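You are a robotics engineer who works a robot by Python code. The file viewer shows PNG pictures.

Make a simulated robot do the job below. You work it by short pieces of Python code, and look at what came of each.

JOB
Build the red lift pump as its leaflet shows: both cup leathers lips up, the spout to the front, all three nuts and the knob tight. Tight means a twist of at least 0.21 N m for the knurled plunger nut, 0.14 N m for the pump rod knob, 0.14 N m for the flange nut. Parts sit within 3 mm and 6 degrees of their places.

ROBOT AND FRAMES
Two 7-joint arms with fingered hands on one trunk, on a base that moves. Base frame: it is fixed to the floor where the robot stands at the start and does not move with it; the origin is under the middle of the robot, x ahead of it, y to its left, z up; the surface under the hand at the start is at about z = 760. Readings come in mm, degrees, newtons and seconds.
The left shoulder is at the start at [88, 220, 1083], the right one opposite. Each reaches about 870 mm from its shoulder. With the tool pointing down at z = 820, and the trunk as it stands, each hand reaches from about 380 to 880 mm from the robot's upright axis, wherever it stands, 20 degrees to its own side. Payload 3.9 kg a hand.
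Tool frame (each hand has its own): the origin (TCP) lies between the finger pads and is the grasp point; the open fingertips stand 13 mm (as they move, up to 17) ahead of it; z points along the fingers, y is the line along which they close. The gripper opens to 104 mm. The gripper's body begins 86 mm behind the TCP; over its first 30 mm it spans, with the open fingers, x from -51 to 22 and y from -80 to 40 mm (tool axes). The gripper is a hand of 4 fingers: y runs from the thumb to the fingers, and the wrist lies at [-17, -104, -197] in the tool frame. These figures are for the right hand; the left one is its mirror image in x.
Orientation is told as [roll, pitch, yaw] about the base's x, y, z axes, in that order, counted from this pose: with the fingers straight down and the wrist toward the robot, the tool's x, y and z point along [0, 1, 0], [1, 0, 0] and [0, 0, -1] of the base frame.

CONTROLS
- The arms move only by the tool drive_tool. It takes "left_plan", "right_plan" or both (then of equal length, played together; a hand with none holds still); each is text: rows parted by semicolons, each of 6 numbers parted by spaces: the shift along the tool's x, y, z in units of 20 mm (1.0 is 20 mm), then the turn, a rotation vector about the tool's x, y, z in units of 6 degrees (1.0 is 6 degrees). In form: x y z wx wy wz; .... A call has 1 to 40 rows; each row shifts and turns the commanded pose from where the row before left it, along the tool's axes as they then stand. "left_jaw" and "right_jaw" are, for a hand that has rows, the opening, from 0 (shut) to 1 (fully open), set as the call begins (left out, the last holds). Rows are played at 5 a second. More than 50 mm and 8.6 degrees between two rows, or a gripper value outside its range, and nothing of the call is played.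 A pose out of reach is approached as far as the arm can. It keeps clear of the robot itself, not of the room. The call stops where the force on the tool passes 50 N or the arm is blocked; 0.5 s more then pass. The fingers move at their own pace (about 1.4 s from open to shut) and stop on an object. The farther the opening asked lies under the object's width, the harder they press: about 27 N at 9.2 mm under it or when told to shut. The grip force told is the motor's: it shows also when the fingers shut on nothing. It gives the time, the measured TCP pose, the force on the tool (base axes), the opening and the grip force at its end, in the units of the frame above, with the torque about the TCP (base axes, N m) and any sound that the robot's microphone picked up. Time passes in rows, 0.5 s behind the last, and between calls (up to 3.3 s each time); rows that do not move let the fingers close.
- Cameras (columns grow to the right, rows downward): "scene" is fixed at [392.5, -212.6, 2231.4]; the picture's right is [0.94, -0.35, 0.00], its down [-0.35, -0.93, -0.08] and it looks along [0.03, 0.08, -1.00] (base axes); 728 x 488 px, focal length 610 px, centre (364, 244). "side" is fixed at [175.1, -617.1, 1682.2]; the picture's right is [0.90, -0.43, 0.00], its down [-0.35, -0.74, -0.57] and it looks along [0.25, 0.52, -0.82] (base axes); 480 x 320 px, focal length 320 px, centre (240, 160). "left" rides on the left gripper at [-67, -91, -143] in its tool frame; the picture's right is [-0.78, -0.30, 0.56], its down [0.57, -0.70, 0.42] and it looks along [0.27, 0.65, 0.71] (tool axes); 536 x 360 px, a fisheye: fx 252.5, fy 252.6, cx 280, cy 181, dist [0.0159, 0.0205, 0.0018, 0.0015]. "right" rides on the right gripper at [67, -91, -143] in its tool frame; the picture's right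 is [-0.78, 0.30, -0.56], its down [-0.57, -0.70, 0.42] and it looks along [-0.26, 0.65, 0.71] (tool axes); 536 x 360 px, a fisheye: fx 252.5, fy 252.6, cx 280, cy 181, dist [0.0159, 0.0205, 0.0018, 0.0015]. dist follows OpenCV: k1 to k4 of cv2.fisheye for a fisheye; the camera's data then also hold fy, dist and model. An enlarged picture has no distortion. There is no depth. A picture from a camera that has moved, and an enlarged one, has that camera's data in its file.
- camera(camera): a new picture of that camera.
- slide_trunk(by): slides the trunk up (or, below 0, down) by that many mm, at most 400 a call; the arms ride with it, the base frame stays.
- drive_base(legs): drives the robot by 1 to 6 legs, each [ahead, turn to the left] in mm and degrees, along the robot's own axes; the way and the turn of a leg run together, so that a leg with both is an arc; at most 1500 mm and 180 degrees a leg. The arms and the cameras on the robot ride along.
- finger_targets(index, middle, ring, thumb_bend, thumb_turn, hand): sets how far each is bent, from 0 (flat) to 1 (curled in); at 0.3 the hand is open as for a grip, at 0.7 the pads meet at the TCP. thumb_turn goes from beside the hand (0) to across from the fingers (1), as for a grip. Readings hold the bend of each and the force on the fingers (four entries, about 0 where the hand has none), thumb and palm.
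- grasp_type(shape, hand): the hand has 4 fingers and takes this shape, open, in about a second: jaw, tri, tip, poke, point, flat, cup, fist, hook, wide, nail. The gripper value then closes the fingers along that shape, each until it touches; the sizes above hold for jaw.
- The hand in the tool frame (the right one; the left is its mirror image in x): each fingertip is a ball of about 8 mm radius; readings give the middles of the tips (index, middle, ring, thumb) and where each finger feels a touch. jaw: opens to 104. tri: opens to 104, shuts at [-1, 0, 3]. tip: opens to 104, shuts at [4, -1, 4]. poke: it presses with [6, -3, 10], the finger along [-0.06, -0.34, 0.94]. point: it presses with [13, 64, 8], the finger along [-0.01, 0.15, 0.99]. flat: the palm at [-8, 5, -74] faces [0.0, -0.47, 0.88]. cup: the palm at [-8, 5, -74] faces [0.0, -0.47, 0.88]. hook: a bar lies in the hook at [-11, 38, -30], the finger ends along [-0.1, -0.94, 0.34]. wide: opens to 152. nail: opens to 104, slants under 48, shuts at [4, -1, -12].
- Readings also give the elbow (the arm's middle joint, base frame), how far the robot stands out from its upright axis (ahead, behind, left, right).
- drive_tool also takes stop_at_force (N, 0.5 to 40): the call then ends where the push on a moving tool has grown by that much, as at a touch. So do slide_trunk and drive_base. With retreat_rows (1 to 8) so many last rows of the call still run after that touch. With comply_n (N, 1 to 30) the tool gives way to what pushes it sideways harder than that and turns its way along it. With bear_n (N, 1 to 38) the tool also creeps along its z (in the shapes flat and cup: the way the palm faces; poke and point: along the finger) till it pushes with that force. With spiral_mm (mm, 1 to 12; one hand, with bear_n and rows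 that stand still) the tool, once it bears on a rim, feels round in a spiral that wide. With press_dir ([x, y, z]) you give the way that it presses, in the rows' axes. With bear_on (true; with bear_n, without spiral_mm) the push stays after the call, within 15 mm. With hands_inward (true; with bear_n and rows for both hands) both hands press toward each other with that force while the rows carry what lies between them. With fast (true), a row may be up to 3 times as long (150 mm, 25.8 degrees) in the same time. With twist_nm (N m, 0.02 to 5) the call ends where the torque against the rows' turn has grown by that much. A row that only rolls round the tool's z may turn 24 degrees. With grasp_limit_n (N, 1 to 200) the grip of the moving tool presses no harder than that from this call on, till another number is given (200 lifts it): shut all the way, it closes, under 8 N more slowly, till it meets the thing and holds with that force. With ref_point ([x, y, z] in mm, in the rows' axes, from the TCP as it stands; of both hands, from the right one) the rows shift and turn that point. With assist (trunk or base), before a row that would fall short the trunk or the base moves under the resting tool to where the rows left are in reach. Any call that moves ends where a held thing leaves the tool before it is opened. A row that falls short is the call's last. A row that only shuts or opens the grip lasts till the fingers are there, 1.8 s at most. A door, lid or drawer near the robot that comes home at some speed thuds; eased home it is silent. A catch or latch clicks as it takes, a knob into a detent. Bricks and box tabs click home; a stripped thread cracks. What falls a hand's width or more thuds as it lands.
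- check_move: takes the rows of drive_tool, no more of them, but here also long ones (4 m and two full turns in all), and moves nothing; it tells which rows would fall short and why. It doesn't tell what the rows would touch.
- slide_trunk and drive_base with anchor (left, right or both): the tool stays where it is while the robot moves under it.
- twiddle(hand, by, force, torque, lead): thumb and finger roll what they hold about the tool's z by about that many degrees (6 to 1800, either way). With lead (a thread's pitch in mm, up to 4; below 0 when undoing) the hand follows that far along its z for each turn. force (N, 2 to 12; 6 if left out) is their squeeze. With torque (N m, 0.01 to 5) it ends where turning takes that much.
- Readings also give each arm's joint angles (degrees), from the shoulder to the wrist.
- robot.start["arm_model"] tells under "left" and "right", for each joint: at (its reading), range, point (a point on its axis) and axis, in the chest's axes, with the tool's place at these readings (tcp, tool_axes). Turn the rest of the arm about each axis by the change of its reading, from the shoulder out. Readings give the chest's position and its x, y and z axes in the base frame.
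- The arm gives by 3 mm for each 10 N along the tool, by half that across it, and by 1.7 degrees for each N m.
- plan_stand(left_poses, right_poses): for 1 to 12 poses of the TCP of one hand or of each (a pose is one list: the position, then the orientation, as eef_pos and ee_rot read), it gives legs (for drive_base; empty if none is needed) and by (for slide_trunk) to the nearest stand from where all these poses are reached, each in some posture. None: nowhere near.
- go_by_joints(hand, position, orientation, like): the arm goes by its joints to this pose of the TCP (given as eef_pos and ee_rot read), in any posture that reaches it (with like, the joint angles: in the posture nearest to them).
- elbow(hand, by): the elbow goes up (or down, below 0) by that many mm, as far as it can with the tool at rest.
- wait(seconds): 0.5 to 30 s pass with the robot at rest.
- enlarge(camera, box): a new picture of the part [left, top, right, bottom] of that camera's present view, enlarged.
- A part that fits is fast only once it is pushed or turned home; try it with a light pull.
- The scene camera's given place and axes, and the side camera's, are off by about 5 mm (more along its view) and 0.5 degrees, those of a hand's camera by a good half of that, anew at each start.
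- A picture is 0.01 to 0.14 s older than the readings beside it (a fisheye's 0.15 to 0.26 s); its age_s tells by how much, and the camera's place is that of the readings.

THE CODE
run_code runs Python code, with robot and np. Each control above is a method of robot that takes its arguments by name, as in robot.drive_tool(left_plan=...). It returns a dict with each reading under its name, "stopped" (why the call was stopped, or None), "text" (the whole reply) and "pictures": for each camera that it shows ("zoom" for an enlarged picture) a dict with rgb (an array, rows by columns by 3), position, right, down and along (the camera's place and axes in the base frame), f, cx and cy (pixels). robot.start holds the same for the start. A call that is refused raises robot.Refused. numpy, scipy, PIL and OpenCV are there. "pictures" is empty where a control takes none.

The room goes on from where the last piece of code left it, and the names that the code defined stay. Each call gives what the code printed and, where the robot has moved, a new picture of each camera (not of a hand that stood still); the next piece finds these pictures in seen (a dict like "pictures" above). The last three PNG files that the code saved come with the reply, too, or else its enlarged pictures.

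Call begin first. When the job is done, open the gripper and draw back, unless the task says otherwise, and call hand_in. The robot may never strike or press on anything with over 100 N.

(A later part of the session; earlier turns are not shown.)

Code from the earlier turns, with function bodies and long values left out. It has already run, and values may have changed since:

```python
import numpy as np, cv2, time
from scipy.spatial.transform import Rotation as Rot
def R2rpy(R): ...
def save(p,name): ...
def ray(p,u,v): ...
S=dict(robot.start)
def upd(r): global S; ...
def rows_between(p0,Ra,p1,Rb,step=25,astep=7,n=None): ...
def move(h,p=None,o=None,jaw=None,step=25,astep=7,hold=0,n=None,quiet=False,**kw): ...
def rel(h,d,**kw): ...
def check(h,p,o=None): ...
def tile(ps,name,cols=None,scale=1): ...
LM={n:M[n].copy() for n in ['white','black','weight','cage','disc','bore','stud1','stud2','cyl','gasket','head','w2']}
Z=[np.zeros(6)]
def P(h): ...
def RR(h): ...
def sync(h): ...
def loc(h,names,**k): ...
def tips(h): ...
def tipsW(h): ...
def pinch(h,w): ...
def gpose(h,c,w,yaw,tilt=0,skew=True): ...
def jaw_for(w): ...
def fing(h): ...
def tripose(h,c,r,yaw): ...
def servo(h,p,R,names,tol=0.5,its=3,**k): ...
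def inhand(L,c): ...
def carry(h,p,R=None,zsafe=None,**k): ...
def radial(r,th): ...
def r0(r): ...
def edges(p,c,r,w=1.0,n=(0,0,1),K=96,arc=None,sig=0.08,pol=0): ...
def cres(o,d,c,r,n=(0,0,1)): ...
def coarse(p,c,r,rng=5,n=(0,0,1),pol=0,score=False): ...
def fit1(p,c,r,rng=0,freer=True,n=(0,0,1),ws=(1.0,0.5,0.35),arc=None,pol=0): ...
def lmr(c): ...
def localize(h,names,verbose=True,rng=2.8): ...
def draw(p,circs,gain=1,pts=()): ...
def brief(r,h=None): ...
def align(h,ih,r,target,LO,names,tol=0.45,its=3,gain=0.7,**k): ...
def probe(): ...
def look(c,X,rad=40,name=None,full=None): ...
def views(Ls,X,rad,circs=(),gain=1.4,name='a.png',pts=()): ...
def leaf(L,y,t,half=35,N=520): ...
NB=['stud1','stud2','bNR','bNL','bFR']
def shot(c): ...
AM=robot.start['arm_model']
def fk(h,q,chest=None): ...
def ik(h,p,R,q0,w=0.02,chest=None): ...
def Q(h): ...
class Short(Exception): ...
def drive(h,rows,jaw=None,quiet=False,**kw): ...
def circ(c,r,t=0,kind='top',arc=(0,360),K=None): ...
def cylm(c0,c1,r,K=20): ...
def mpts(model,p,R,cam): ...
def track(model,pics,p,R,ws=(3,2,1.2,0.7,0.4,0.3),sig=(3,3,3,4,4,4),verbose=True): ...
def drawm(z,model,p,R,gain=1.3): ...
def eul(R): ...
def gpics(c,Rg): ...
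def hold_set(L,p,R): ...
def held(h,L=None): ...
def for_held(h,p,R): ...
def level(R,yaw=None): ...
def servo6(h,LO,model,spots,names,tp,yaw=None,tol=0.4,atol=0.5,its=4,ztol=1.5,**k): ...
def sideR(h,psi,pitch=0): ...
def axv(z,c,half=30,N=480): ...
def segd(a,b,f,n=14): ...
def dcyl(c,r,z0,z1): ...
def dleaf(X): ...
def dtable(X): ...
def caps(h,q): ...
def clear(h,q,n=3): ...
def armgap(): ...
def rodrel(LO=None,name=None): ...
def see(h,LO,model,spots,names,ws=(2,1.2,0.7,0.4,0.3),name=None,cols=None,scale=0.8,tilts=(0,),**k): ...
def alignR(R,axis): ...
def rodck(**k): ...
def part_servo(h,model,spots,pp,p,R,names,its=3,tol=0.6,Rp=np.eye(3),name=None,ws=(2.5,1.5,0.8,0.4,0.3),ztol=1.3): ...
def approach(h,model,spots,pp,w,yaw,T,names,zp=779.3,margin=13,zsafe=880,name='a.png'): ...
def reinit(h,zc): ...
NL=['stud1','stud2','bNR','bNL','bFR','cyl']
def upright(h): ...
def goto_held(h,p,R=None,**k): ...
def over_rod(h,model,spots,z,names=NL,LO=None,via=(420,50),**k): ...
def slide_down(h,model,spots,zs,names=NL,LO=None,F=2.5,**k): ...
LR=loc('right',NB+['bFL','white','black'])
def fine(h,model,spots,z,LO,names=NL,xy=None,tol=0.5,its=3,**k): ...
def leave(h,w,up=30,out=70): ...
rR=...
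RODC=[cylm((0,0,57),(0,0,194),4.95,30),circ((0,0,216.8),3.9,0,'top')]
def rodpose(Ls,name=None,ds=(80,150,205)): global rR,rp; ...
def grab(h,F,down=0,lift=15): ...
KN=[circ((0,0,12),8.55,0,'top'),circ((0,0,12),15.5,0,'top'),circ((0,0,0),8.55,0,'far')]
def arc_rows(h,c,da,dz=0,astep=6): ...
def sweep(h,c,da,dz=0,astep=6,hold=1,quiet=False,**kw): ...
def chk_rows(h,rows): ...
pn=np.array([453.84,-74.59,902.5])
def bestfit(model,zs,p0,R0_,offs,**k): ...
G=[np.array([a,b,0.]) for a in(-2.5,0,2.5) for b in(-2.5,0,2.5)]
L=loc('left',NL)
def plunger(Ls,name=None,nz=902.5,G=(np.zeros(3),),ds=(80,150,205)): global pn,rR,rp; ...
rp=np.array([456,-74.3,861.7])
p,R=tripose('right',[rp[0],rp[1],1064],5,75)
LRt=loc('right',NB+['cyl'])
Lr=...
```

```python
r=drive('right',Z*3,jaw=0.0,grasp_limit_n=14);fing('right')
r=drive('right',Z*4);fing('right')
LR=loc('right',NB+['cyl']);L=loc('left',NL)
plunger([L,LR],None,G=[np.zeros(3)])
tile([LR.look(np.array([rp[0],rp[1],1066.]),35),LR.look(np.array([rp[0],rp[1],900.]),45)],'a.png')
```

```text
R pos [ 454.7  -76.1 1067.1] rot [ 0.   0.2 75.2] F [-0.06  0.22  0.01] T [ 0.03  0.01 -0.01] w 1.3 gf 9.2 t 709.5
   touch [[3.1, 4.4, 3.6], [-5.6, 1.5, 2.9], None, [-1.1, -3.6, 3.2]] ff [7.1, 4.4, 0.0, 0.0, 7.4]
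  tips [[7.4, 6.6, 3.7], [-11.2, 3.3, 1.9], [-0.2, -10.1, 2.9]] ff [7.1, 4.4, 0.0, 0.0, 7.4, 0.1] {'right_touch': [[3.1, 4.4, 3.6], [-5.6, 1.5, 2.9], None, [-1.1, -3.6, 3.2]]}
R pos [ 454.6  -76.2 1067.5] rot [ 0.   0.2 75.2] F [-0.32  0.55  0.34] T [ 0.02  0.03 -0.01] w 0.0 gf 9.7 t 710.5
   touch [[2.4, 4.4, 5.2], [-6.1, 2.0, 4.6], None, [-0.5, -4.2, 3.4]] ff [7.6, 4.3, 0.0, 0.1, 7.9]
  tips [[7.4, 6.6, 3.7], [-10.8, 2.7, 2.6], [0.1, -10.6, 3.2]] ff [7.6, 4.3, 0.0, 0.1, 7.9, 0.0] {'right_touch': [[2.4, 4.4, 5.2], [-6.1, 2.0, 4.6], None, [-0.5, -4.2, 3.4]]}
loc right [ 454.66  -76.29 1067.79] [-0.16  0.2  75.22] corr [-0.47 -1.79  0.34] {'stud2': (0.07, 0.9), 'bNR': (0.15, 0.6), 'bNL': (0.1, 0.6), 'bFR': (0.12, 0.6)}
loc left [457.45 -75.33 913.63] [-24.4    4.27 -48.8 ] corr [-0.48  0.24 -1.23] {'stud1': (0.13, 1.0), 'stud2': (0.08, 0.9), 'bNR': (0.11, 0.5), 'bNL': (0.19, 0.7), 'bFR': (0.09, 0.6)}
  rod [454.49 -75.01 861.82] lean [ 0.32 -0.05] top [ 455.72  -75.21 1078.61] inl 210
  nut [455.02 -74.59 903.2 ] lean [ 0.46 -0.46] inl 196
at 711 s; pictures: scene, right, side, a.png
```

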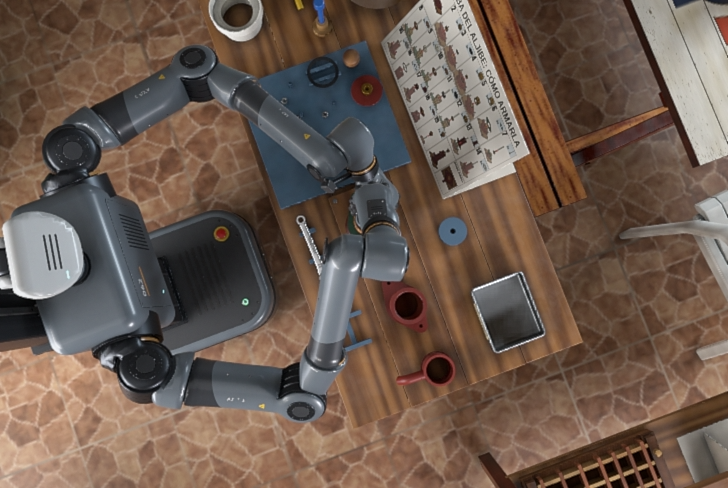

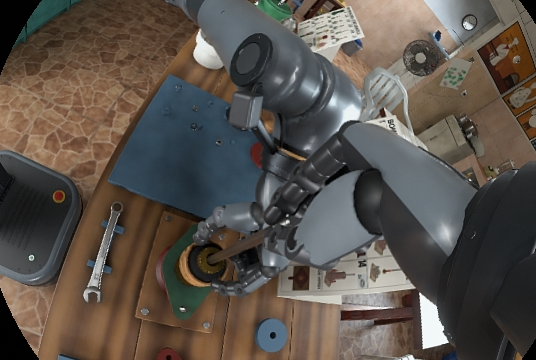

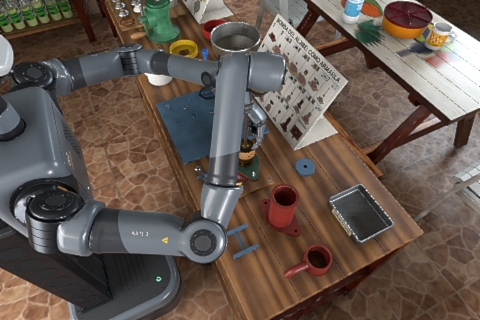

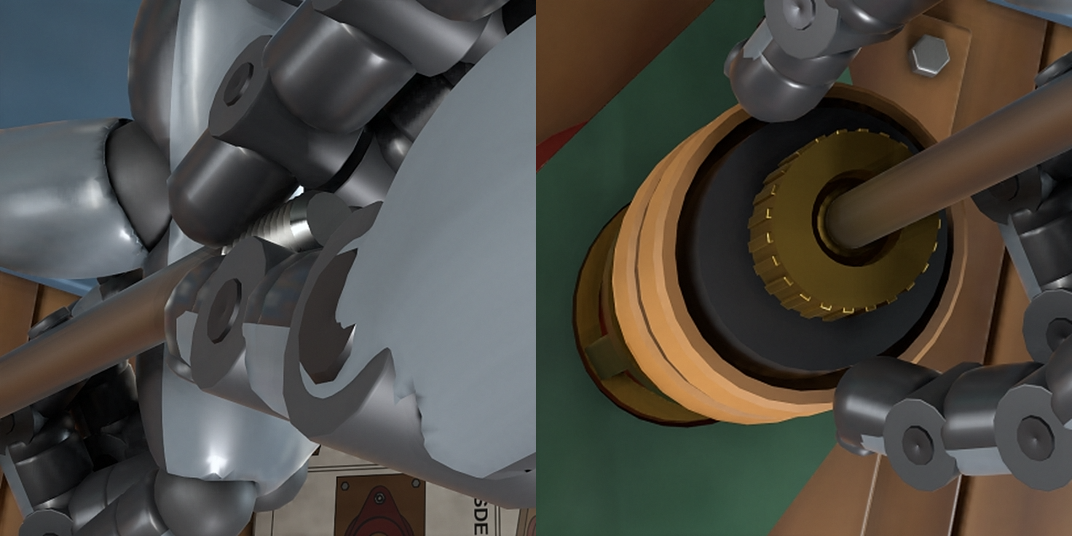

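```python
r=rel('right',[0,0,-2],step=0.5,hold=4,stop_at_force=5);fing('right')
LR=loc('right',NB+['cyl'],verbose=False)
TL=26
def nutpose(yaw,z,w=32): return gpose('left',[rp[0],rp[1],z],w,yaw,TL)
def yaw_now(h='left'):
    return (eul(RR(h)@gpose(h,[0,0,0],32,0,TL)[1].T)[2])
def to_yaw(yaw,z,astep=7,**k):
    y0=yaw_now();n=max(1,int(np.ceil(abs(yaw-y0)/astep)));rows=[];p,R=P('left'),RR('left');z0=(p+R@pinch('left',32)[0])[2]
    for i in range(1,n+1):
        p1,R1=nutpose(y0+(yaw-y0)*i/n,z0+(z-z0)*i/n);rows+=rows_between(p,R,p1,R1,n=1);p,R=p1,R1
    return drive('left',rows+Z*k.pop('hold',2),**k)
rp=np.array([455.2,-74.3,861.7]);zn=902.4
print(yaw_now())
r=to_yaw(-10,zn+9.5,stop_at_force=3);print(armgap(),clear('left',Q('left')))
r=to_yaw(30,zn+9.5,stop_at_force=3);print(armgap(),clear('left',Q('left')))
L=loc('left',NL);print(nutpose(30,zn+9.5)[0]-L.p)
plunger([L,LR],'a.png')
```

```text
R pos [ 454.2  -75.  1067.5] rot [-0.1  0.2 75.2] F [-0.17  0.33  2.56] T [ 0.01  0.01 -0.01] w 0.0 gf 13.5 t 713.1
   touch [[3.1, 3.8, 5.1], [-6.4, 1.2, 3.8], None, [-1.2, -3.0, 3.7]] ff [10.7, 8.2, 0.0, 0.0, 11.9]
  tips [[7.3, 7.2, 5.4], [-10.8, 2.7, 2.6], [0.2, -9.6, 1.6]] ff [10.7, 8.2, 0.0, 0.0, 11.9, 0.0] {'right_touch': [[3.1, 3.8, 5.1], [-6.4, 1.2, 3.8], None, [-1.2, -3.0, 3.7]]}
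-60.04714624839194
L pos [456.4 -69.2 915.2] rot [-25.9   3.4   1. ] F [0.01 0.43 0.15] T [ 0.01  0.01 -0.02] w 44.3 gf 0.1 t 716.1
[(61, 'cam', 'palm'), (68, 'wrist', 'palm')] [(17, 'palm', 'rod'), (44, 'neck', 'rod'), (49, 'cam', 'rod')]
L pos [452.4 -69.5 914.3] rot [-25.7   3.7  41.3] F [-0.15  0.66  0.13] T [ 0.03 -0.01  0.  ] w 44.1 gf 0.1 t 718.0
[(57, 'cam', 'palm'), (60, 'cam', 'neck')] [(17, 'palm', 'rod'), (45, 'neck', 'rod'), (50, 'cam', 'rod')]
loc left [451.64 -69.28 913.01] [-25.7    3.7   41.23] corr [-0.5   0.48 -0.69] {'stud2': (0.07, 1.0), 'bNR': (0.15, 0.6), 'bNL': (0.13, 0.5), 'bFR': (0.14, 0.7), 'cyl': (0.21, 0.5)}
[ 0.42 -0.09  0.15]
  rod [457.26 -71.42 861.69] lean [-0.87  0.08] top [ 453.98  -71.14 1078.46] inl 202
  nut [456.93 -71.36 902.09] lean [ 0.08 -0.06] inl 139
at 718 s; pictures: scene, left, side, a.png
```

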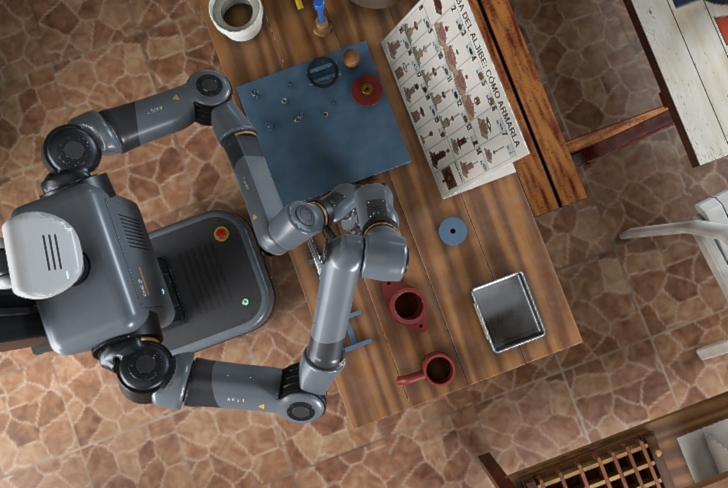

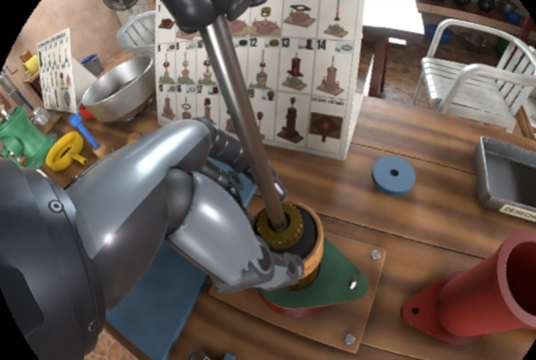

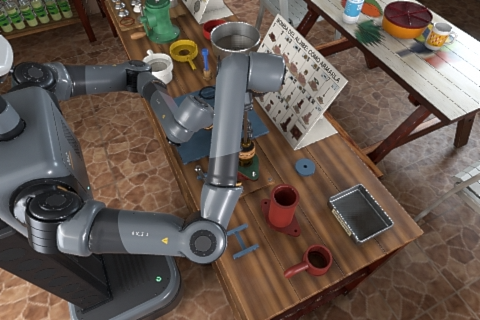

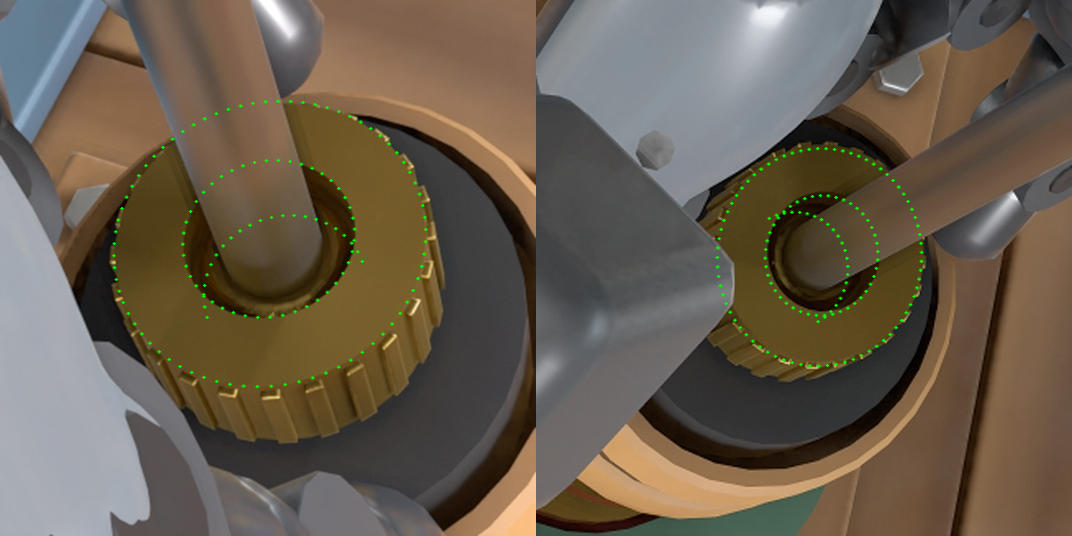

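```python
r=upd(robot.wait(seconds=1));brief(r);fing('right')
LR=loc('right',NB+['cyl']);L=loc('left',NL)
plunger([L,LR],None)
ims=[draw(X.look(np.array([455,-74,845.]),50),[([455.06,-74,843.7],25.9)],1.6) for X in (L,LR)]
ims.append(L.look(np.array([455,-74,1060.]),30));ims.append(LR.look(np.array([rp[0],rp[1],1066.]),35))
tile(ims,'a.png',2)
```

```text
L pos [452.4 -69.6 914.3] rot [-25.7   3.7  41.2] F [0.05 0.05 0.06] T [ 0.03 -0.01 -0.01] w 44.1 gf 0.0 t 719.5
R pos [ 454.8  -75.7 1065.4] rot [ 0.   0.2 75.2] F [-0.56 -0.69  1.16] T [ 0.03  0.03 -0.01] w 0.0 gf 14.1 t 719.5
   touch [None, [-7.0, 11.1, -6.7], None, None] ff [0.3, 2.9, 0.1, 0.0, 0.1]
  tips [[6.6, 0.8, 2.8], [-11.8, -3.5, 0.2], [0.3, -2.0, 0.8]] ff [0.3, 2.9, 0.1, 0.0, 0.1, 0.1] {'right_touch': [None, [-7.0, 11.1, -6.7], None, None]}
loc right [ 453.95  -76.16 1065.78] [-0.22  0.22 75.18] corr [-0.5  -0.5  -0.12] {'stud2': (0.05, 1.0), 'bNR': (0.07, 0.7), 'bFR': (0.09, 0.6)}
loc left [451.47 -69.23 913.48] [-25.73   3.65  41.17] corr [-0.65  0.52 -0.21] {'stud2': (0.07, 1.0), 'bNR': (0.1, 0.7), 'bNL': (0.09, 0.4), 'bFR': (0.1, 0.7)}
  rod [453.49 -75.13 861.7 ] lean [1.2  1.99] top [ 458.02  -67.61 1078.32] inl 214
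  nut [453.8  -73.85 904.17] lean [2.28 2.81] inl 92
at 720 s; pictures: scene, side, a.png
```

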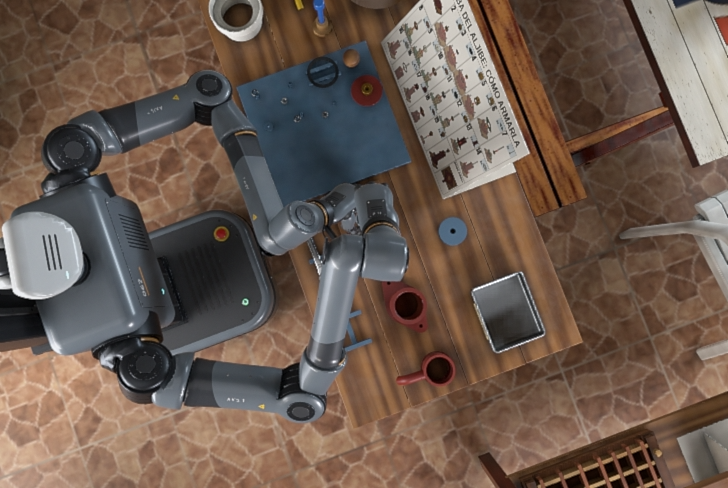

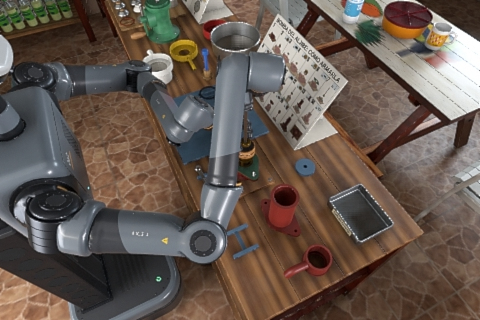

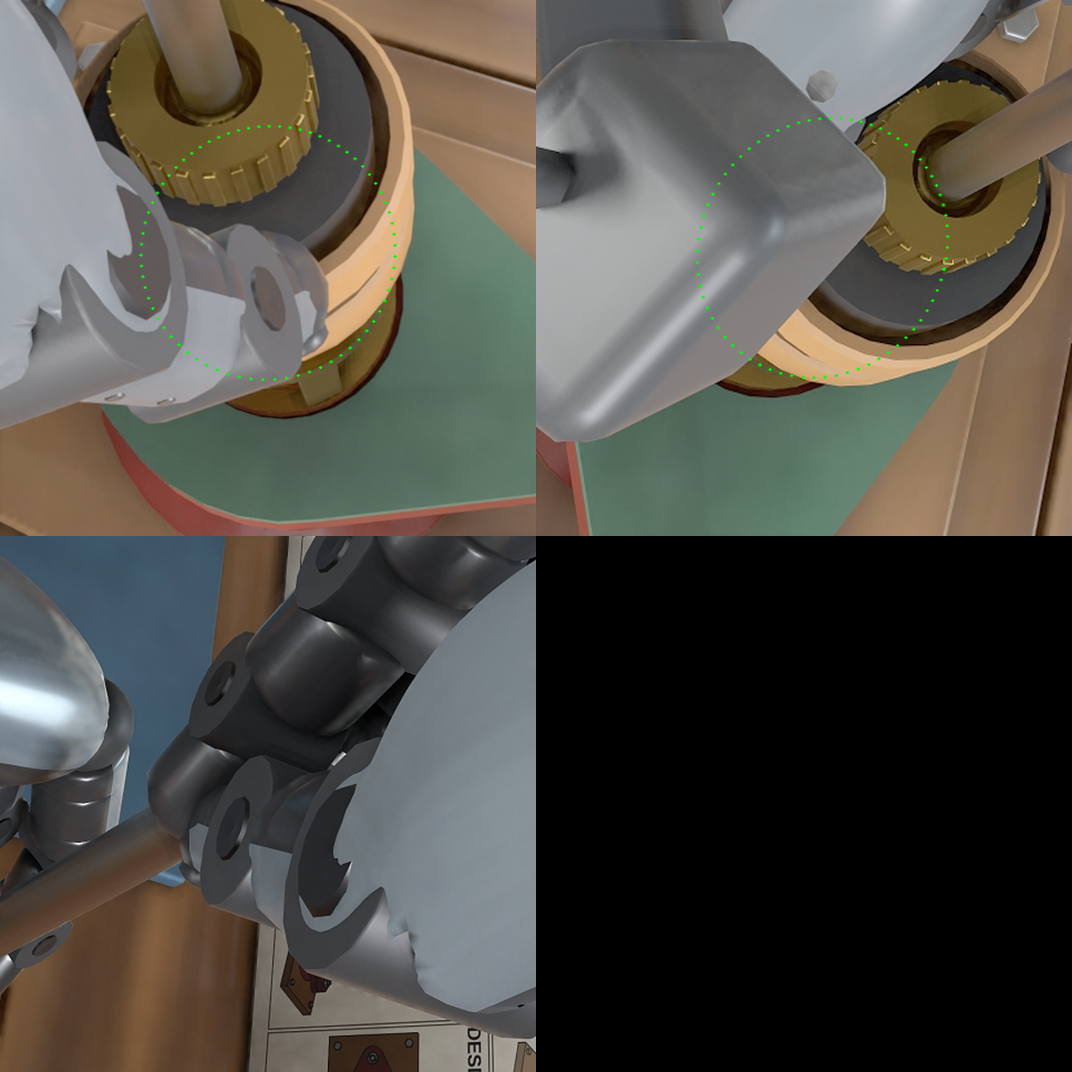

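```python
r=rel('right',[-2,-6,1],step=1,hold=2,stop_at_force=3);fing('right')
r=rel('right',[0,-1,32],step=2,hold=2,stop_at_force=3);fing('right')
LR=loc('right',NB+['cyl']);L=loc('left',NL)
rp=np.array([455,-74,861.7])
plunger([L,LR],'a.png',G=G)
```

```text
R pos [ 452.1  -81.8 1065.3] rot [ 0.   0.2 75.2] F [-0.56  0.08 -0.17] T [ 0.02  0.04 -0.02] w 0.0 gf 9.8 t 722.3
   touch [[3.2, 9.7, -11.6], [-5.7, 10.0, -5.4], None, None] ff [0.8, 2.8, 0.0, 0.0, 0.1]
  tips [[7.0, 0.5, 3.9], [-11.8, -3.5, 0.2], [0.3, -2.0, 0.8]] ff [0.8, 2.8, 0.0, 0.0, 0.1, 0.0] {'right_touch': [[3.2, 9.7, -11.6], [-5.7, 10.0, -5.4], None, None]}
R pos [ 451.4  -84.5 1096.7] rot [ 0.   0.2 75.2] F [-0.14  0.47  0.15] T [0.   0.02 0.01] w 0.0 gf 14.3 t 726.2
  tips [[7.3, 2.9, 2.7], [-10.5, -1.2, 1.2], [-0.5, 0.9, -0.8]] ff [0.0, 0.1, 0.0, 0.1, 0.0, 0.0] {'right_touch': [[3.2, 9.7, -11.6], [-5.7, 10.0, -5.4], None, None]}
loc right [ 452.5   -84.34 1097.42] [-0.2   0.19 75.16] corr [-1.55 -0.5   0.25] {'stud2': (0.06, 1.0), 'bNR': (0.07, 0.6), 'bFR': (0.12, 0.6)}
loc left [451.95 -69.15 913.11] [-25.73   3.66  41.18] corr [ 0.66  0.12 -1.32] {'stud2': (0.07, 1.0), 'bNR': (0.09, 0.5), 'bNL': (0.09, 0.5), 'bFR': (0.08, 0.5)}
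  rod [454.86 -73.96 861.69] lean [0.24 0.14] top [ 455.76  -73.41 1078.49] inl 233
  nut [455.72 -73.14 902.98] lean [ 0.7  -0.07] inl 176
at 727 s; pictures: scene, right, side, a.png
```

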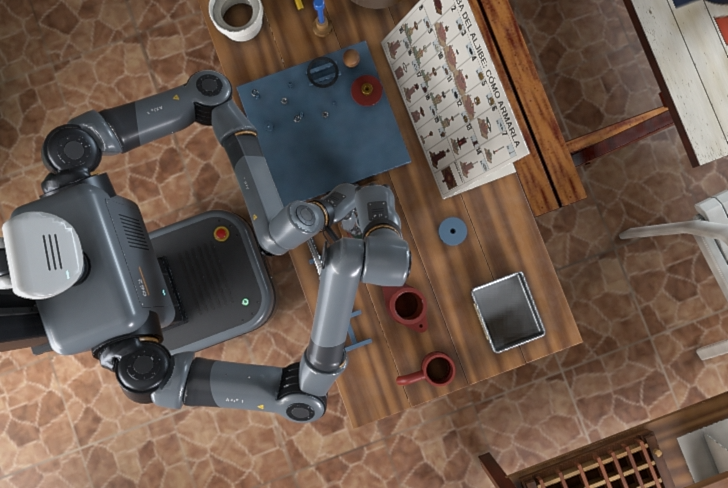

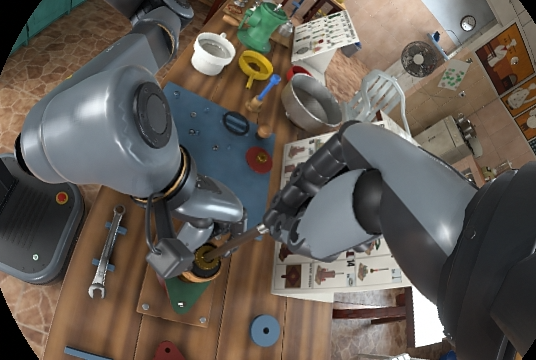

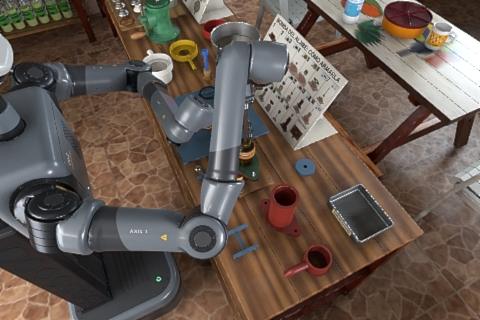

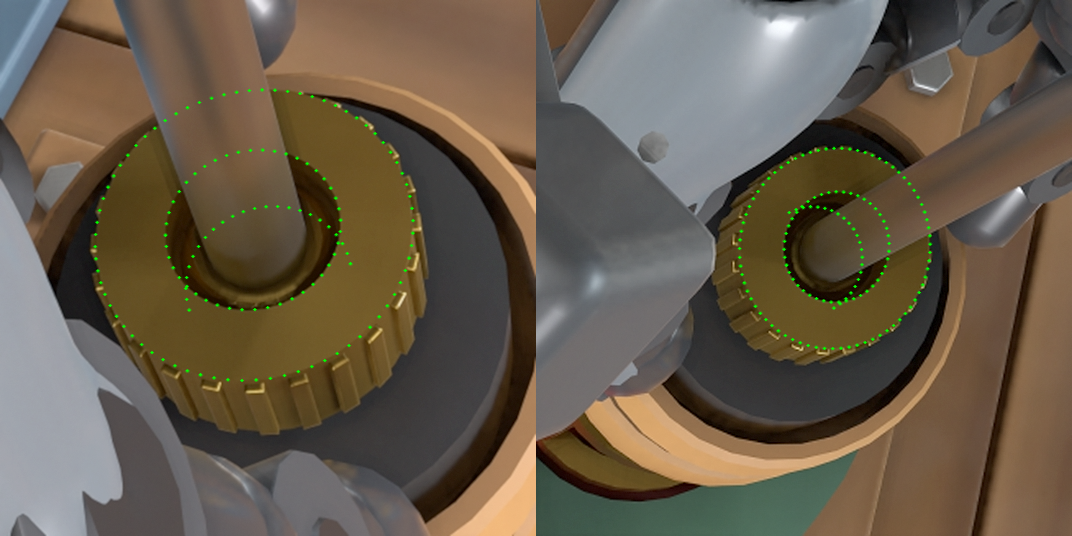

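```python
def gapq(ql,qr):
    A=caps('left',ql);B=caps('right',qr);o=[]
    for k,(a,b,r) in A.items():
        for m,(c,d,s) in B.items():
            X=np.linspace(a,b,10);Y=np.linspace(c,d,10);o.append((round(np.linalg.norm(X[:,None]-Y[None],axis=2).min()-r-s),k,m))
    return sorted(o)[0]
print(np.array(AM['right']['range']).tolist())
rp=np.array([455.1,-74,861.7])
QL={}
q=Q('left')
for y in range(30,-141,-10):
    p,R=nutpose(y,910);q,e=ik('left',p,R,q);QL[y]=(q,e)
print({y:round(e,1) for y,(q,e) in QL.items()})
qs=np.array([23.5,62.7,9.8,124.2,74.4,-94.3,31.6])
for T in (50,60,70):
  for yaw in (-70,-55,-40,-25):
    # gpose: yaw = heading of thumb->index; right hand leans to its little-finger side
    p,R=gpose('right',[455.1,-74,852.5],48,yaw,T);q,e=ik('right',p,R,qs)
    z=R[:,2];print(T,yaw,'psi %.0f'%np.degrees(np.arctan2(z[1],z[0])),q.round(),round(e,1),clear('right',q,3),[(y,gapq(QL[y][0],q)[0]) for y in (0,-20,-40,-90)])
```

```text
[[-66.0, 170.0], [-23.0, 147.0], [-147.0, 147.0], [2.0, 144.0], [-164.0, 164.0], [-115.0, 115.0], [-172.0, 172.0]]
{30: 0.0, 20: 0.0, 10: 0.0, 0: 0.0, -10: 0.0, -20: 0.0, -30: 0.0, -40: 0.0, -50: 0.0, -60: 0.0, -70: 0.0, -80: 0.0, -90: 0.0, -100: 0.0, -110: 1.1, -120: 12.7, -130: 22.9, -140: 31.4}
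50 -70 psi 18 [  23.   18.  -48.  111.  -26. -103.  143.] 0.0 [(15, 'palm', 'pump'), (43, 'palm', 'rod'), (50, 'neck', 'pump')] [(0, -48), (-20, -22), (-40, 10), (-90, 59)]
50 -55 psi 33 [ 16.  20. -42. 118. -23. -88. 128.] 0.0 [(15, 'palm', 'pump'), (43, 'palm', 'rod'), (50, 'neck', 'pump')] [(0, -29), (-20, 2), (-40, 29), (-90, 75)]
50 -40 psi 48 [  9.  18. -33. 122. -14. -75. 108.] 0.0 [(15, 'palm', 'pump'), (43, 'palm', 'rod'), (50, 'neck', 'pump')] [(0, -6), (-20, 25), (-40, 40), (-90, 79)]
50 -25 psi 63 [  7.  16. -25. 123.   3. -69.  87.] 0.0 [(15, 'palm', 'pump'), (43, 'palm', 'rod'), (50, 'neck', 'pump')] [(0, 17), (-20, 36), (-40, 54), (-90, 70)]
60 -70 psi 19 [ 18.  19. -50. 111. -34. -93. 150.] 0.0 [(1, 'palm', 'pump'), (40, 'neck', 'pump'), (49, 'palm', 'rod')] [(0, -21), (-20, 6), (-40, 37), (-90, 87)]
60 -55 psi 34 [  8.  18. -40. 117. -32. -75. 133.] 0.0 [(1, 'palm', 'pump'), (40, 'neck', 'pump'), (50, 'palm', 'rod')] [(0, -1), (-20, 29), (-40, 53), (-90, 100)]
60 -40 psi 49 [ -1.   7. -28. 121. -19. -60. 102.] 0.0 [(1, 'palm', 'pump'), (40, 'neck', 'pump'), (50, 'palm', 'rod')] [(0, 22), (-20, 50), (-40, 66), (-90, 93)]
60 -25 psi 64 [ -0.   7. -20. 123.   5. -59.  79.] 0.0 [(1, 'palm', 'pump'), (40, 'neck', 'pump'), (50, 'palm', 'rod')] [(0, 45), (-20, 61), (-40, 81), (-90, 84)]
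70 -70 psi 19 [ 15.  21. -51. 110. -43. -85. 161.] 0.0 [(-12, 'palm', 'pump'), (31, 'neck', 'pump'), (53, 'palm', 'rod')] [(0, 7), (-20, 34), (-40, 64), (-90, 115)]
70 -55 psi 34 [  1.  15. -38. 115. -41. -60. 140.] 0.1 [(-12, 'palm', 'pump'), (31, 'neck', 'pump'), (53, 'palm', 'rod')] [(0, 27), (-20, 56), (-40, 81), (-90, 113)]
70 -40 psi 49 [-12. -16. -21. 120. -17. -44.  81.] 0.1 [(-12, 'palm', 'pump'), (31, 'neck', 'pump'), (53, 'palm', 'rod')] [(0, 49), (-20, 77), (-40, 94), (-90, 106)]
70 -25 psi 64 [ -5.  -3. -15. 122.  12. -51.  69.] 0.0 [(-12, 'palm', 'pump'), (31, 'neck', 'pump'), (51, 'palm', 'cyl')] [(0, 72), (-20, 90), (-40, 110), (-90, 98)]
at 727 s; pictures: none, as the robot has not moved
```

```python
rel('right',[0,0,20],step=10,quiet=True)
move('right',[400,-240,1110],[0,0,30],step=18,hold=1)
upd(robot.grasp_type(shape='tip',hand='right'));sync('right')
drive('left',Z*2,jaw=jaw_for(52),quiet=True)
r=to_yaw(-80,912.5,astep=4,stop_at_force=2)
pg,Rg=gpose('right',[455.1,-74,852.8],48,-60,58);zb=Rg[:,2]
ppre=pg-zb*85
print(pg,ppre,R2rpy(Rg))
print(check('right',[340,-170,990],Rg))
print(Q('right'),armgap())
```

```text
R pos [ 398.7 -240.7 1110.5] rot [-0.1 -0.1 30. ] F [-0.4 -0.3  0.2] T [0.02 0.03 0.03] w 0.0 gf 14.1 t 730.2
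L pos [462.2 -72.8 913.9] rot [-25.9   3.3 -68.9] F [-0.58 -0.07 -0.23] T [-0.01  0.02 -0.04] w 50.3 gf 0.0 t 738.2
[450.09 -76.83 850.57] [ 386.78 -111.32  895.6 ] [ 57.74   7.04 -65.84]
right hand would fall short: row 7, 8, 9, 10, 11, 12, 13, 14 (row 7: joint 4, 6 at its end (1 is at the shoulder); short by 3.0 mm and 2.0 degrees; another posture of the arm reaches the last pose; with assist the robot looks for a place from which the rows are in reach)
right fingertips at the last pose, as now bent (base frame): [[372.0, -219.0, 991.0], [299.0, -186.0, 1005.0], [281.0, -188.0, 994.0], [317.0, -114.0, 997.0]]
[ 49.7  70.3  -4.9 118.4  88.3 -96.8  21.3] [(215, 'cam', 'palm'), (216, 'palm', 'palm')]
at 738 s; pictures: scene, right, left, side
```

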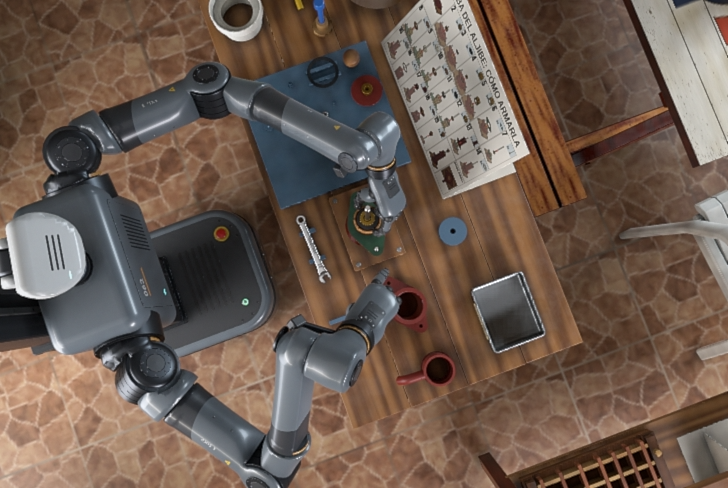

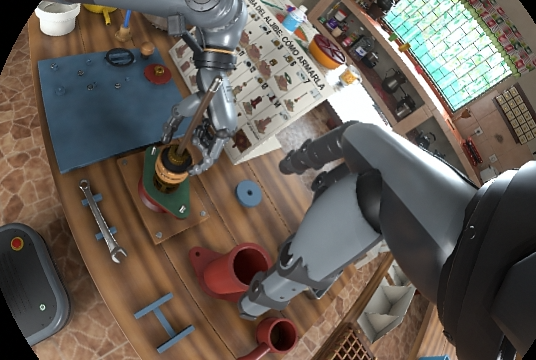

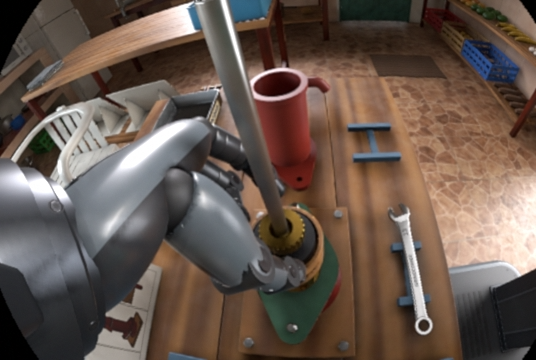

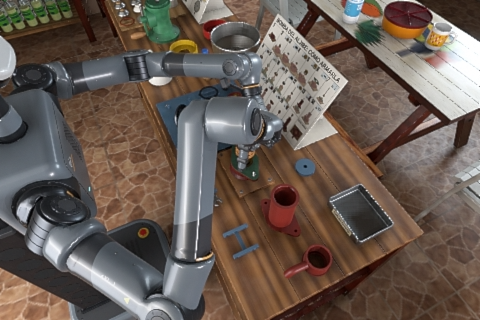

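```python
L=loc('left',NL);print(nutpose(-80,912.5)[0],L.p)
def path_rows(h,wps,step=45,astep=8):
    p,R=P(h),RR(h);rows=[]
    for p1,R1 in wps:
        p1=np.array(p1,float);rows+=rows_between(p,R,p1,R1,step,astep);p,R=p1,R1
    return rows
def simpath(h,wps,n=6):
    p,R=P(h),RR(h);q=Q(h)
    for p1,R1 in wps:
        p1=np.array(p1,float);rv=Rot.from_matrix(R.T@R1).as_rotvec();worst=(999,);we=0
        for t in np.linspace(0,1,n+1)[1:]:
            q,e=ik(h,p+(p1-p)*t,R@Rot.from_rotvec(rv*t).as_matrix(),q);c=clear(h,q,1)[0];worst=min(worst,c);we=max(we,e)
        print('   ',p1,q.round(),'err %.1f'%we,worst,gapq(Q('left'),q) if h=='right' else gapq(q,Q('right')));p,R=p1,R1
Ra=gpose('right',[0,0,0],48,-15,58)[1]
for wps in ([([440,-260,1060],Ra),([400,-170,970],gpose('right',[0,0,0],48,-40,58)[1]),(ppre,Rg)],
            [([470,-300,1050],Rg),([400,-190,970],Rg),(ppre,Rg)]):
    rows=path_rows('right',wps);print(len(rows),chk_rows('right',rows).split('\n')[0]);simpath('right',wps)
```

```text
loc left [461.41 -74.   913.07] [-25.86   3.45 -68.73] corr [-0.41  0.22 -1.36] {'stud1': (0.18, 1.0), 'stud2': (0.11, 0.9), 'bNR': (0.15, 0.5), 'bNL': (0.22, 0.7), 'bFR': (0.11, 0.5)}
[460.81 -72.73 913.76] [461.41 -74.   913.07]
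17 every row is in reach
    [ 440. -260. 1060.] [ 15.  52.  16. 127.  70. -75.  78.] err 0.0 (163, 'palm', 'cyl') (229, 'palm', 'palm')
    [ 400. -170.  970.] [  7. -15.  -9. 142. -13. -89.  68.] err 0.1 (101, 'palm', 'cyl') (160, 'palm', 'palm')
    [ 386.78 -111.32  895.6 ] [-14. -16. -36. 130. -52. -70. 101.] err 0.0 (82, 'palm', 'pump') (129, 'cam', 'cam')
21 every row is in reach
    [ 470. -300. 1050.] [ 20.  47.  -3. 133.  18. -92. 119.] err 0.0 (158, 'palm', 'cyl') (222, 'palm', 'neck')
    [ 400. -190.  970.] [  9.  23. -24. 142. -18. -97. 116.] err 0.0 (114, 'palm', 'cyl') (166, 'cam', 'cam')
    [ 386.78 -111.32  895.6 ] [  5.  20. -42. 134. -34. -91. 129.] err 0.0 (82, 'palm', 'pump') (129, 'cam', 'cam')
at 739 s; pictures: scene, side, 3037_zoom.png, 3038_zoom.png, 3039_zoom.png
```

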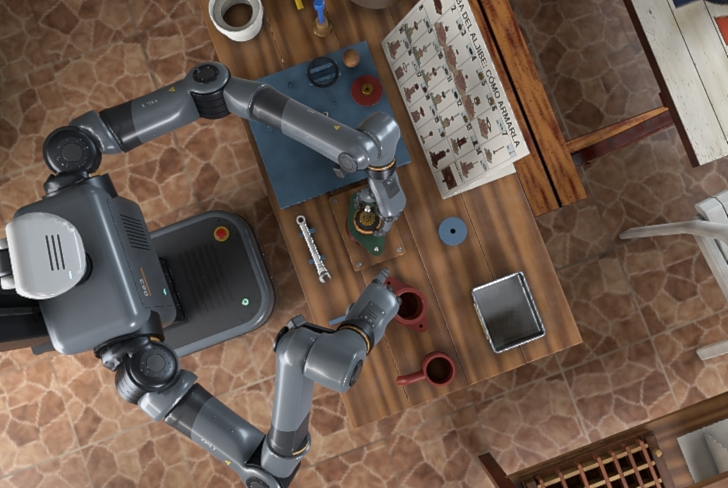

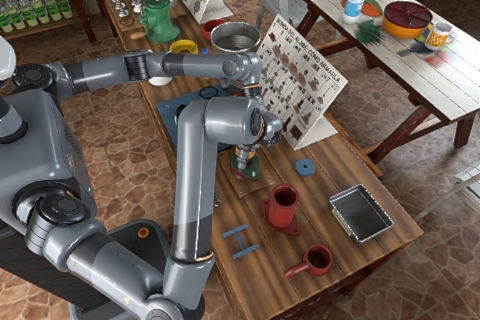

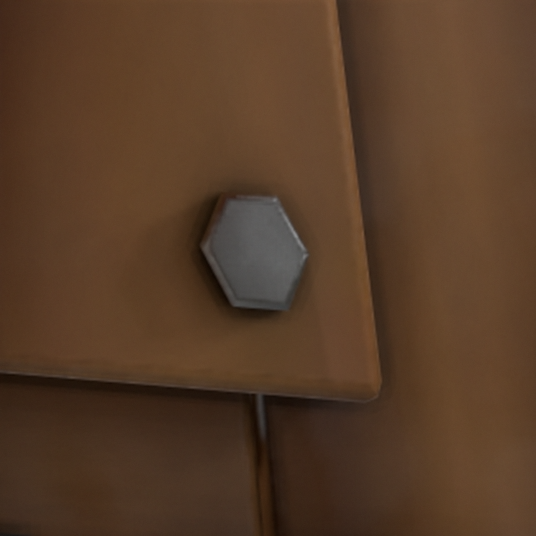

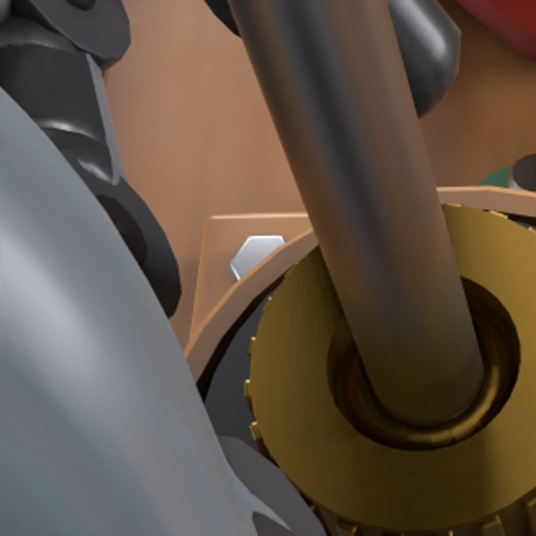

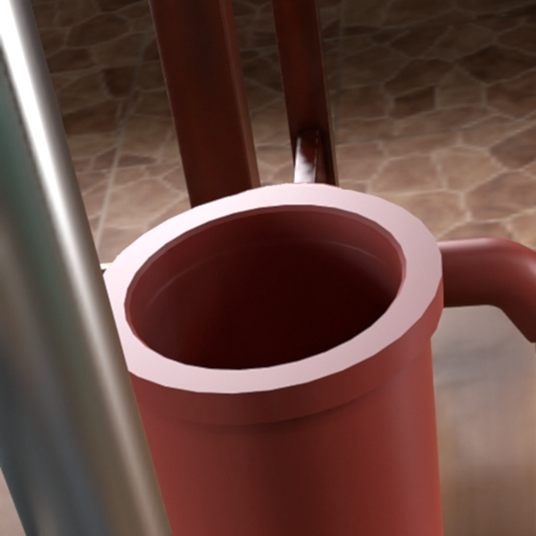

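```python
move('right',[470,-300,1050],Rg,step=18,astep=6,jaw=jaw_for(66),quiet=True,hold=1);print(Q('right'),S['right_elbow'],clear('right',Q('right')))
move('right',[400,-190,970],Rg,step=15,quiet=True,hold=1);print(Q('right'),S['right_elbow'],clear('right',Q('right')))
move('right',ppre,Rg,step=10,hold=2,stop_at_force=4);print(Q('right'),S['right_elbow'],clear('right',Q('right')),armgap())
LR=loc('right',NB+['cyl']);L=loc('left',NL);print(tips('right'))
plunger([L,LR],None,ds=(80,130,180))
tile([draw(LR.look(np.array([455,-74,855.]),60),[([455.1,-74,843.7],24),([455.1,-74,861.7],24)],1.5),L.look(P('right'),70)],'a.png')
```

```text
[ 19.9  53.6  -4.9 132.9  21.2 -89.7 124.6] [61.6, -447.9, 927.2] [(159, 'palm', 'cyl'), (190, 'neck', 'cyl'), (193, 'neck', 'rod')]
[ 11.9  36.4 -26.9 143.7 -10.  -97.7 128.4] [33.8, -380.5, 847.6] [(115, 'palm', 'cyl'), (155, 'cam', 'rod'), (161, 'neck', 'rod')]
R pos [ 385.6 -112.6  895.5] rot [ 57.6   6.9 -65.5] F [-0.05  0.01  0.19] T [ 0.03 -0.02 -0.03] w 68.9 gf 0.0 t 750.7
[ 10.8  31.1 -46.3 135.6 -26.8 -94.8 138.5] [23.1, -351.8, 826.8] [(83, 'palm', 'pump'), (120, 'neck', 'pump'), (121, 'palm', 'rod')] [(130, 'cam', 'cam'), (152, 'palm', 'palm')]
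loc right [ 384.12 -113.17  894.62] [ 57.53   6.95 -65.49] corr [-2.14 -1.64 -0.75] {'stud1': (0.08, 0.9), 'stud2': (0.06, 0.8), 'bNL': (0.11, 0.5), 'bFR': (0.07, 0.4)}
loc left [461.25 -73.8  913.41] [-25.72   3.5  -68.78] corr [-0.57  0.42 -1.01] {'stud1': (0.03, 1.0), 'stud2': (0.07, 0.9), 'bNR': (0.08, 0.7), 'bFR': (0.08, 0.5)}
[[  9.8  40.3   3.3]
 [-11.   -4.1 -45.8]
 [-30.3  -6.9 -54.6]
 [ -0.6 -41.5   2.7]]
  rod [455.84 -72.9  861.7 ] lean [-0.04 -0.07] top [ 455.7   -73.17 1078.5 ] inl 256
  nut [455.89 -73.02 902.62] lean [ 0.39 -0.09] inl 215
at 751 s; pictures: scene, right, side, a.png
```

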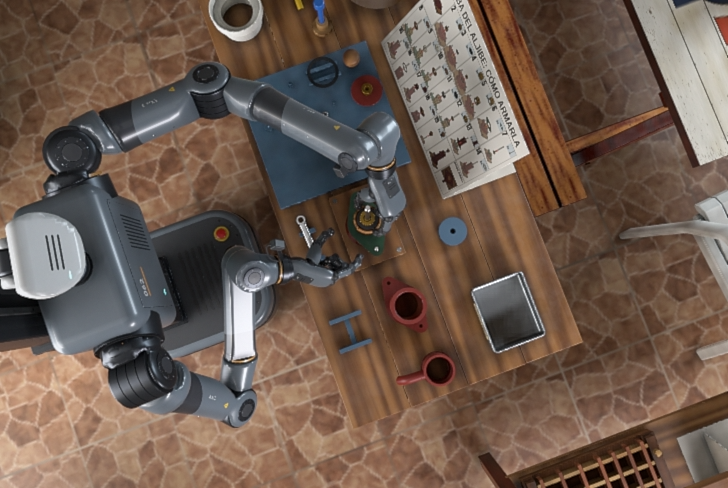

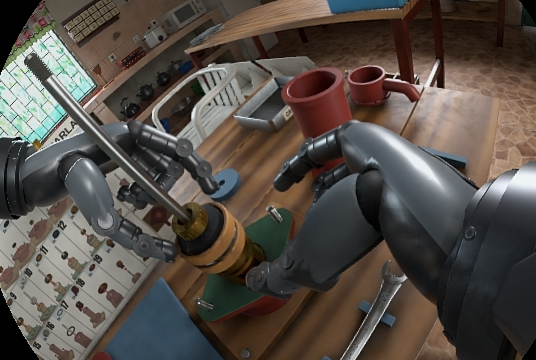

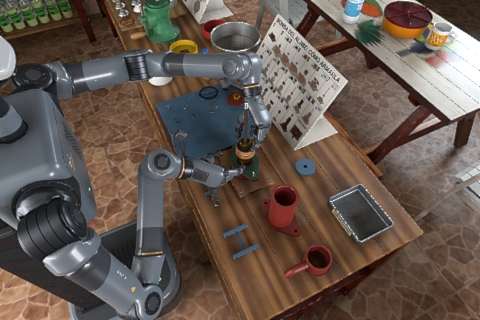

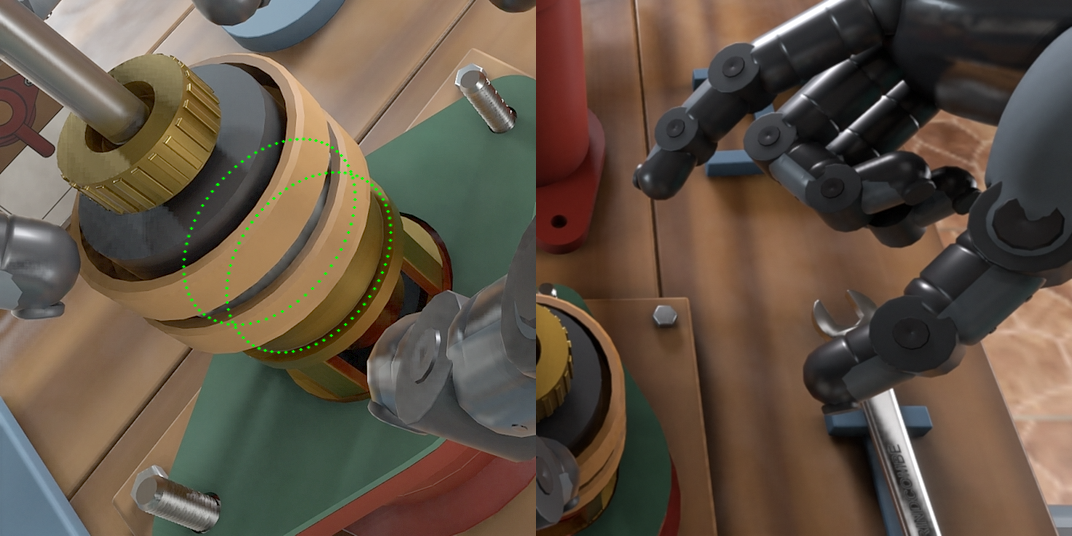

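```python
z=L.look(P('right'),70)
def intool(z,u,v,x,LH):
    o,d=ray(z,u,v);o=LH.R.T@(o-LH.p);d=LH.R.T@d;return o+d*(x-o[0])/d[0]
for n,(u,v,x) in dict(iDIP=(140,128,18),iPIP=(198,68,18),mPIP=(234,135,-2),mDIP=(299,187,-2),rDIP=(359,228,-31),tIP=(374,333,9),tMCP=(491,215,10),itip=(122,180,10),ttip=(292,375,0)).items(): print(n,intool(z,u,v,x,LR))
def dplung(X):
    r=np.hypot(X[0]-rp[0],X[1]-rp[1]);o={}
    for n,(rr,z0,z1) in dict(cup=(30.4,866,894),cupb=(27,861.7,866),disc=(24,843.7,861.7),cage=(25.9,813,843.7),flange=(80,790,813.8)).items(): o[n]=np.hypot(max(r-rr,0),max(z0-X[2],X[2]-z1,0))
    for n in('stud1','stud2'): o[n]=dcyl(LM[n][:2],4,810,837)(X)
    return o
pg,Rg=gpose('right',[rp[0],rp[1],852.8],48,-60,58)
pts=dict(itip=[10,40,3.3],ttip=[-.6,-41.5,2.7],mPIP=[-11,33,-24],mDIP=[-11,6,-27],rPIP=[-34,32,-32],rDIP=[-31,5,-36])
for k,v in pts.items():
    w=[]
    for b in np.arange(0,86,5):
        X=pg-Rg[:,2]*b+Rg@np.array(v);w+=[(round(d-9,1),n,b) for n,d in dplung(X).items()]
    best={}
    for d,n,b in sorted(w): best.setdefault(n,(d,b))
    print(k,list(best.items())[:4])
save(z,'a.png')
```

```text
iDIP [18.   44.51 -8.83]
iPIP [ 18.    45.97 -34.38]
mPIP [ -2.    31.83 -28.12]
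mDIP [ -2.     2.13 -29.47]
rDIP [-31.    -5.64 -34.53]
tIP [  9.   -47.08 -15.22]
tMCP [ 10.   -41.74 -51.5 ]
itip [10.   40.22  7.35]
ttip [  0.   -40.37   7.  ]
itip [('cup', (np.float64(5.1), np.int64(15))), ('cupb', (np.float64(6.7), np.int64(10))), ('disc', (np.float64(8.1), np.int64(0))), ('cage', (np.float64(8.5), np.int64(0)))]
ttip [('cup', (np.float64(4.5), np.int64(15))), ('cupb', (np.float64(6.3), np.int64(5))), ('disc', (np.float64(8.1), np.int64(0))), ('cage', (np.float64(9.2), np.int64(0)))]
mPIP [('cage', (np.float64(12.5), np.int64(0))), ('disc', (np.float64(13.4), np.int64(0))), ('cup', (np.float64(13.6), np.int64(0))), ('cupb', (np.float64(13.7), np.int64(0)))]
mDIP [('cupb', (np.float64(1.6), np.int64(0))), ('disc', (np.float64(2.2), np.int64(0))), ('cup', (np.float64(3.1), np.int64(0))), ('cage', (np.float64(5.5), np.int64(0)))]
rPIP [('flange', (np.float64(12.3), np.int64(0))), ('stud2', (np.float64(23.7), np.int64(0))), ('cage', (np.float64(24.7), np.int64(0))), ('disc', (np.float64(27.6), np.int64(0)))]
rDIP [('cage', (np.float64(18.0), np.int64(0))), ('disc', (np.float64(19.9), np.int64(0))), ('flange', (np.float64(20.2), np.int64(0))), ('cupb', (np.float64(23.0), np.int64(0)))]
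at 751 s; pictures: a.png
```

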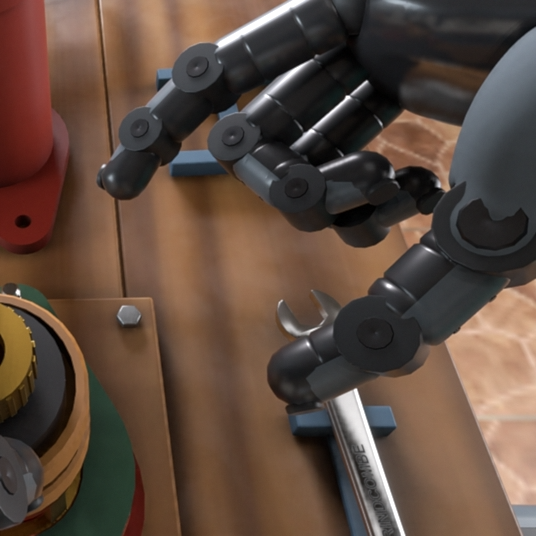

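```python
pg,Rg=gpose('right',[rp[0],rp[1],851.3],48,-60,58);hb=np.r_[Rg[:2,2],0];hb/=np.linalg.norm(hb)
move('right',pg-hb*45+[0,0,10],Rg,step=6,hold=2,stop_at_force=2.5)
LR=loc('right',NB+['cyl']);print(pg-hb*45+[0,0,10]-LR.p)
move('right',pg-hb*15+[0,0,1],Rg,step=3,hold=2,stop_at_force=2);fing('right')
LR=loc('right',NB+['cyl']);print(pg-hb*15+[0,0,1]-LR.p)
L=loc('left',NL,verbose=False);plunger([L,LR],None,ds=(80,130,180))
tile([LR.look(np.array([455,-74,855.]),65),L.look(np.array([440,-80,855.]),70)],'a.png')
```

```text
R pos [413.  -95.9 860.9] rot [ 57.8   7.2 -65.7] F [0.13 0.35 0.07] T [-0.03  0.   -0.04] w 68.9 gf 0.0 t 753.8
loc right [412.67 -97.82 861.78] [ 57.73   7.15 -65.86] corr [-0.53 -1.67  0.31] {'stud2': (0.08, 0.5)}
[-1.39  0.49 -2.71]
R pos [438.1 -80.3 847.7] rot [ 57.8   7.2 -65.8] F [0.2  0.2  0.01] T [0.02 0.02 0.01] w 68.9 gf 0.1 t 757.0
  tips [[9.8, 40.3, 3.3], [-11.0, -4.1, -45.8], [-0.6, -41.5, 2.7]] ff [0.1, 0.0, 0.0, 0.0, 0.1, 0.1] {'right_touch': [[3.2, 9.7, -11.6], [-5.7, 10.0, -5.4], None, None]}
loc right [435.9  -80.73 847.71] [ 57.79   7.09 -65.93] corr [-1.82 -0.15 -0.28] {'stud1': (0.03, 0.9), 'stud2': (0.07, 0.6), 'bFR': (0.08, 0.6)}
[ 1.72 -2.23  2.36]
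  rod [456.11 -72.89 861.7 ] lean [-0.09  0.04] top [ 455.77  -72.74 1078.5 ] inl 210
  nut [456.05 -72.89 902.42] lean [ 0.08 -0.07] inl 216
at 758 s; pictures: scene, right, side, a.png
```

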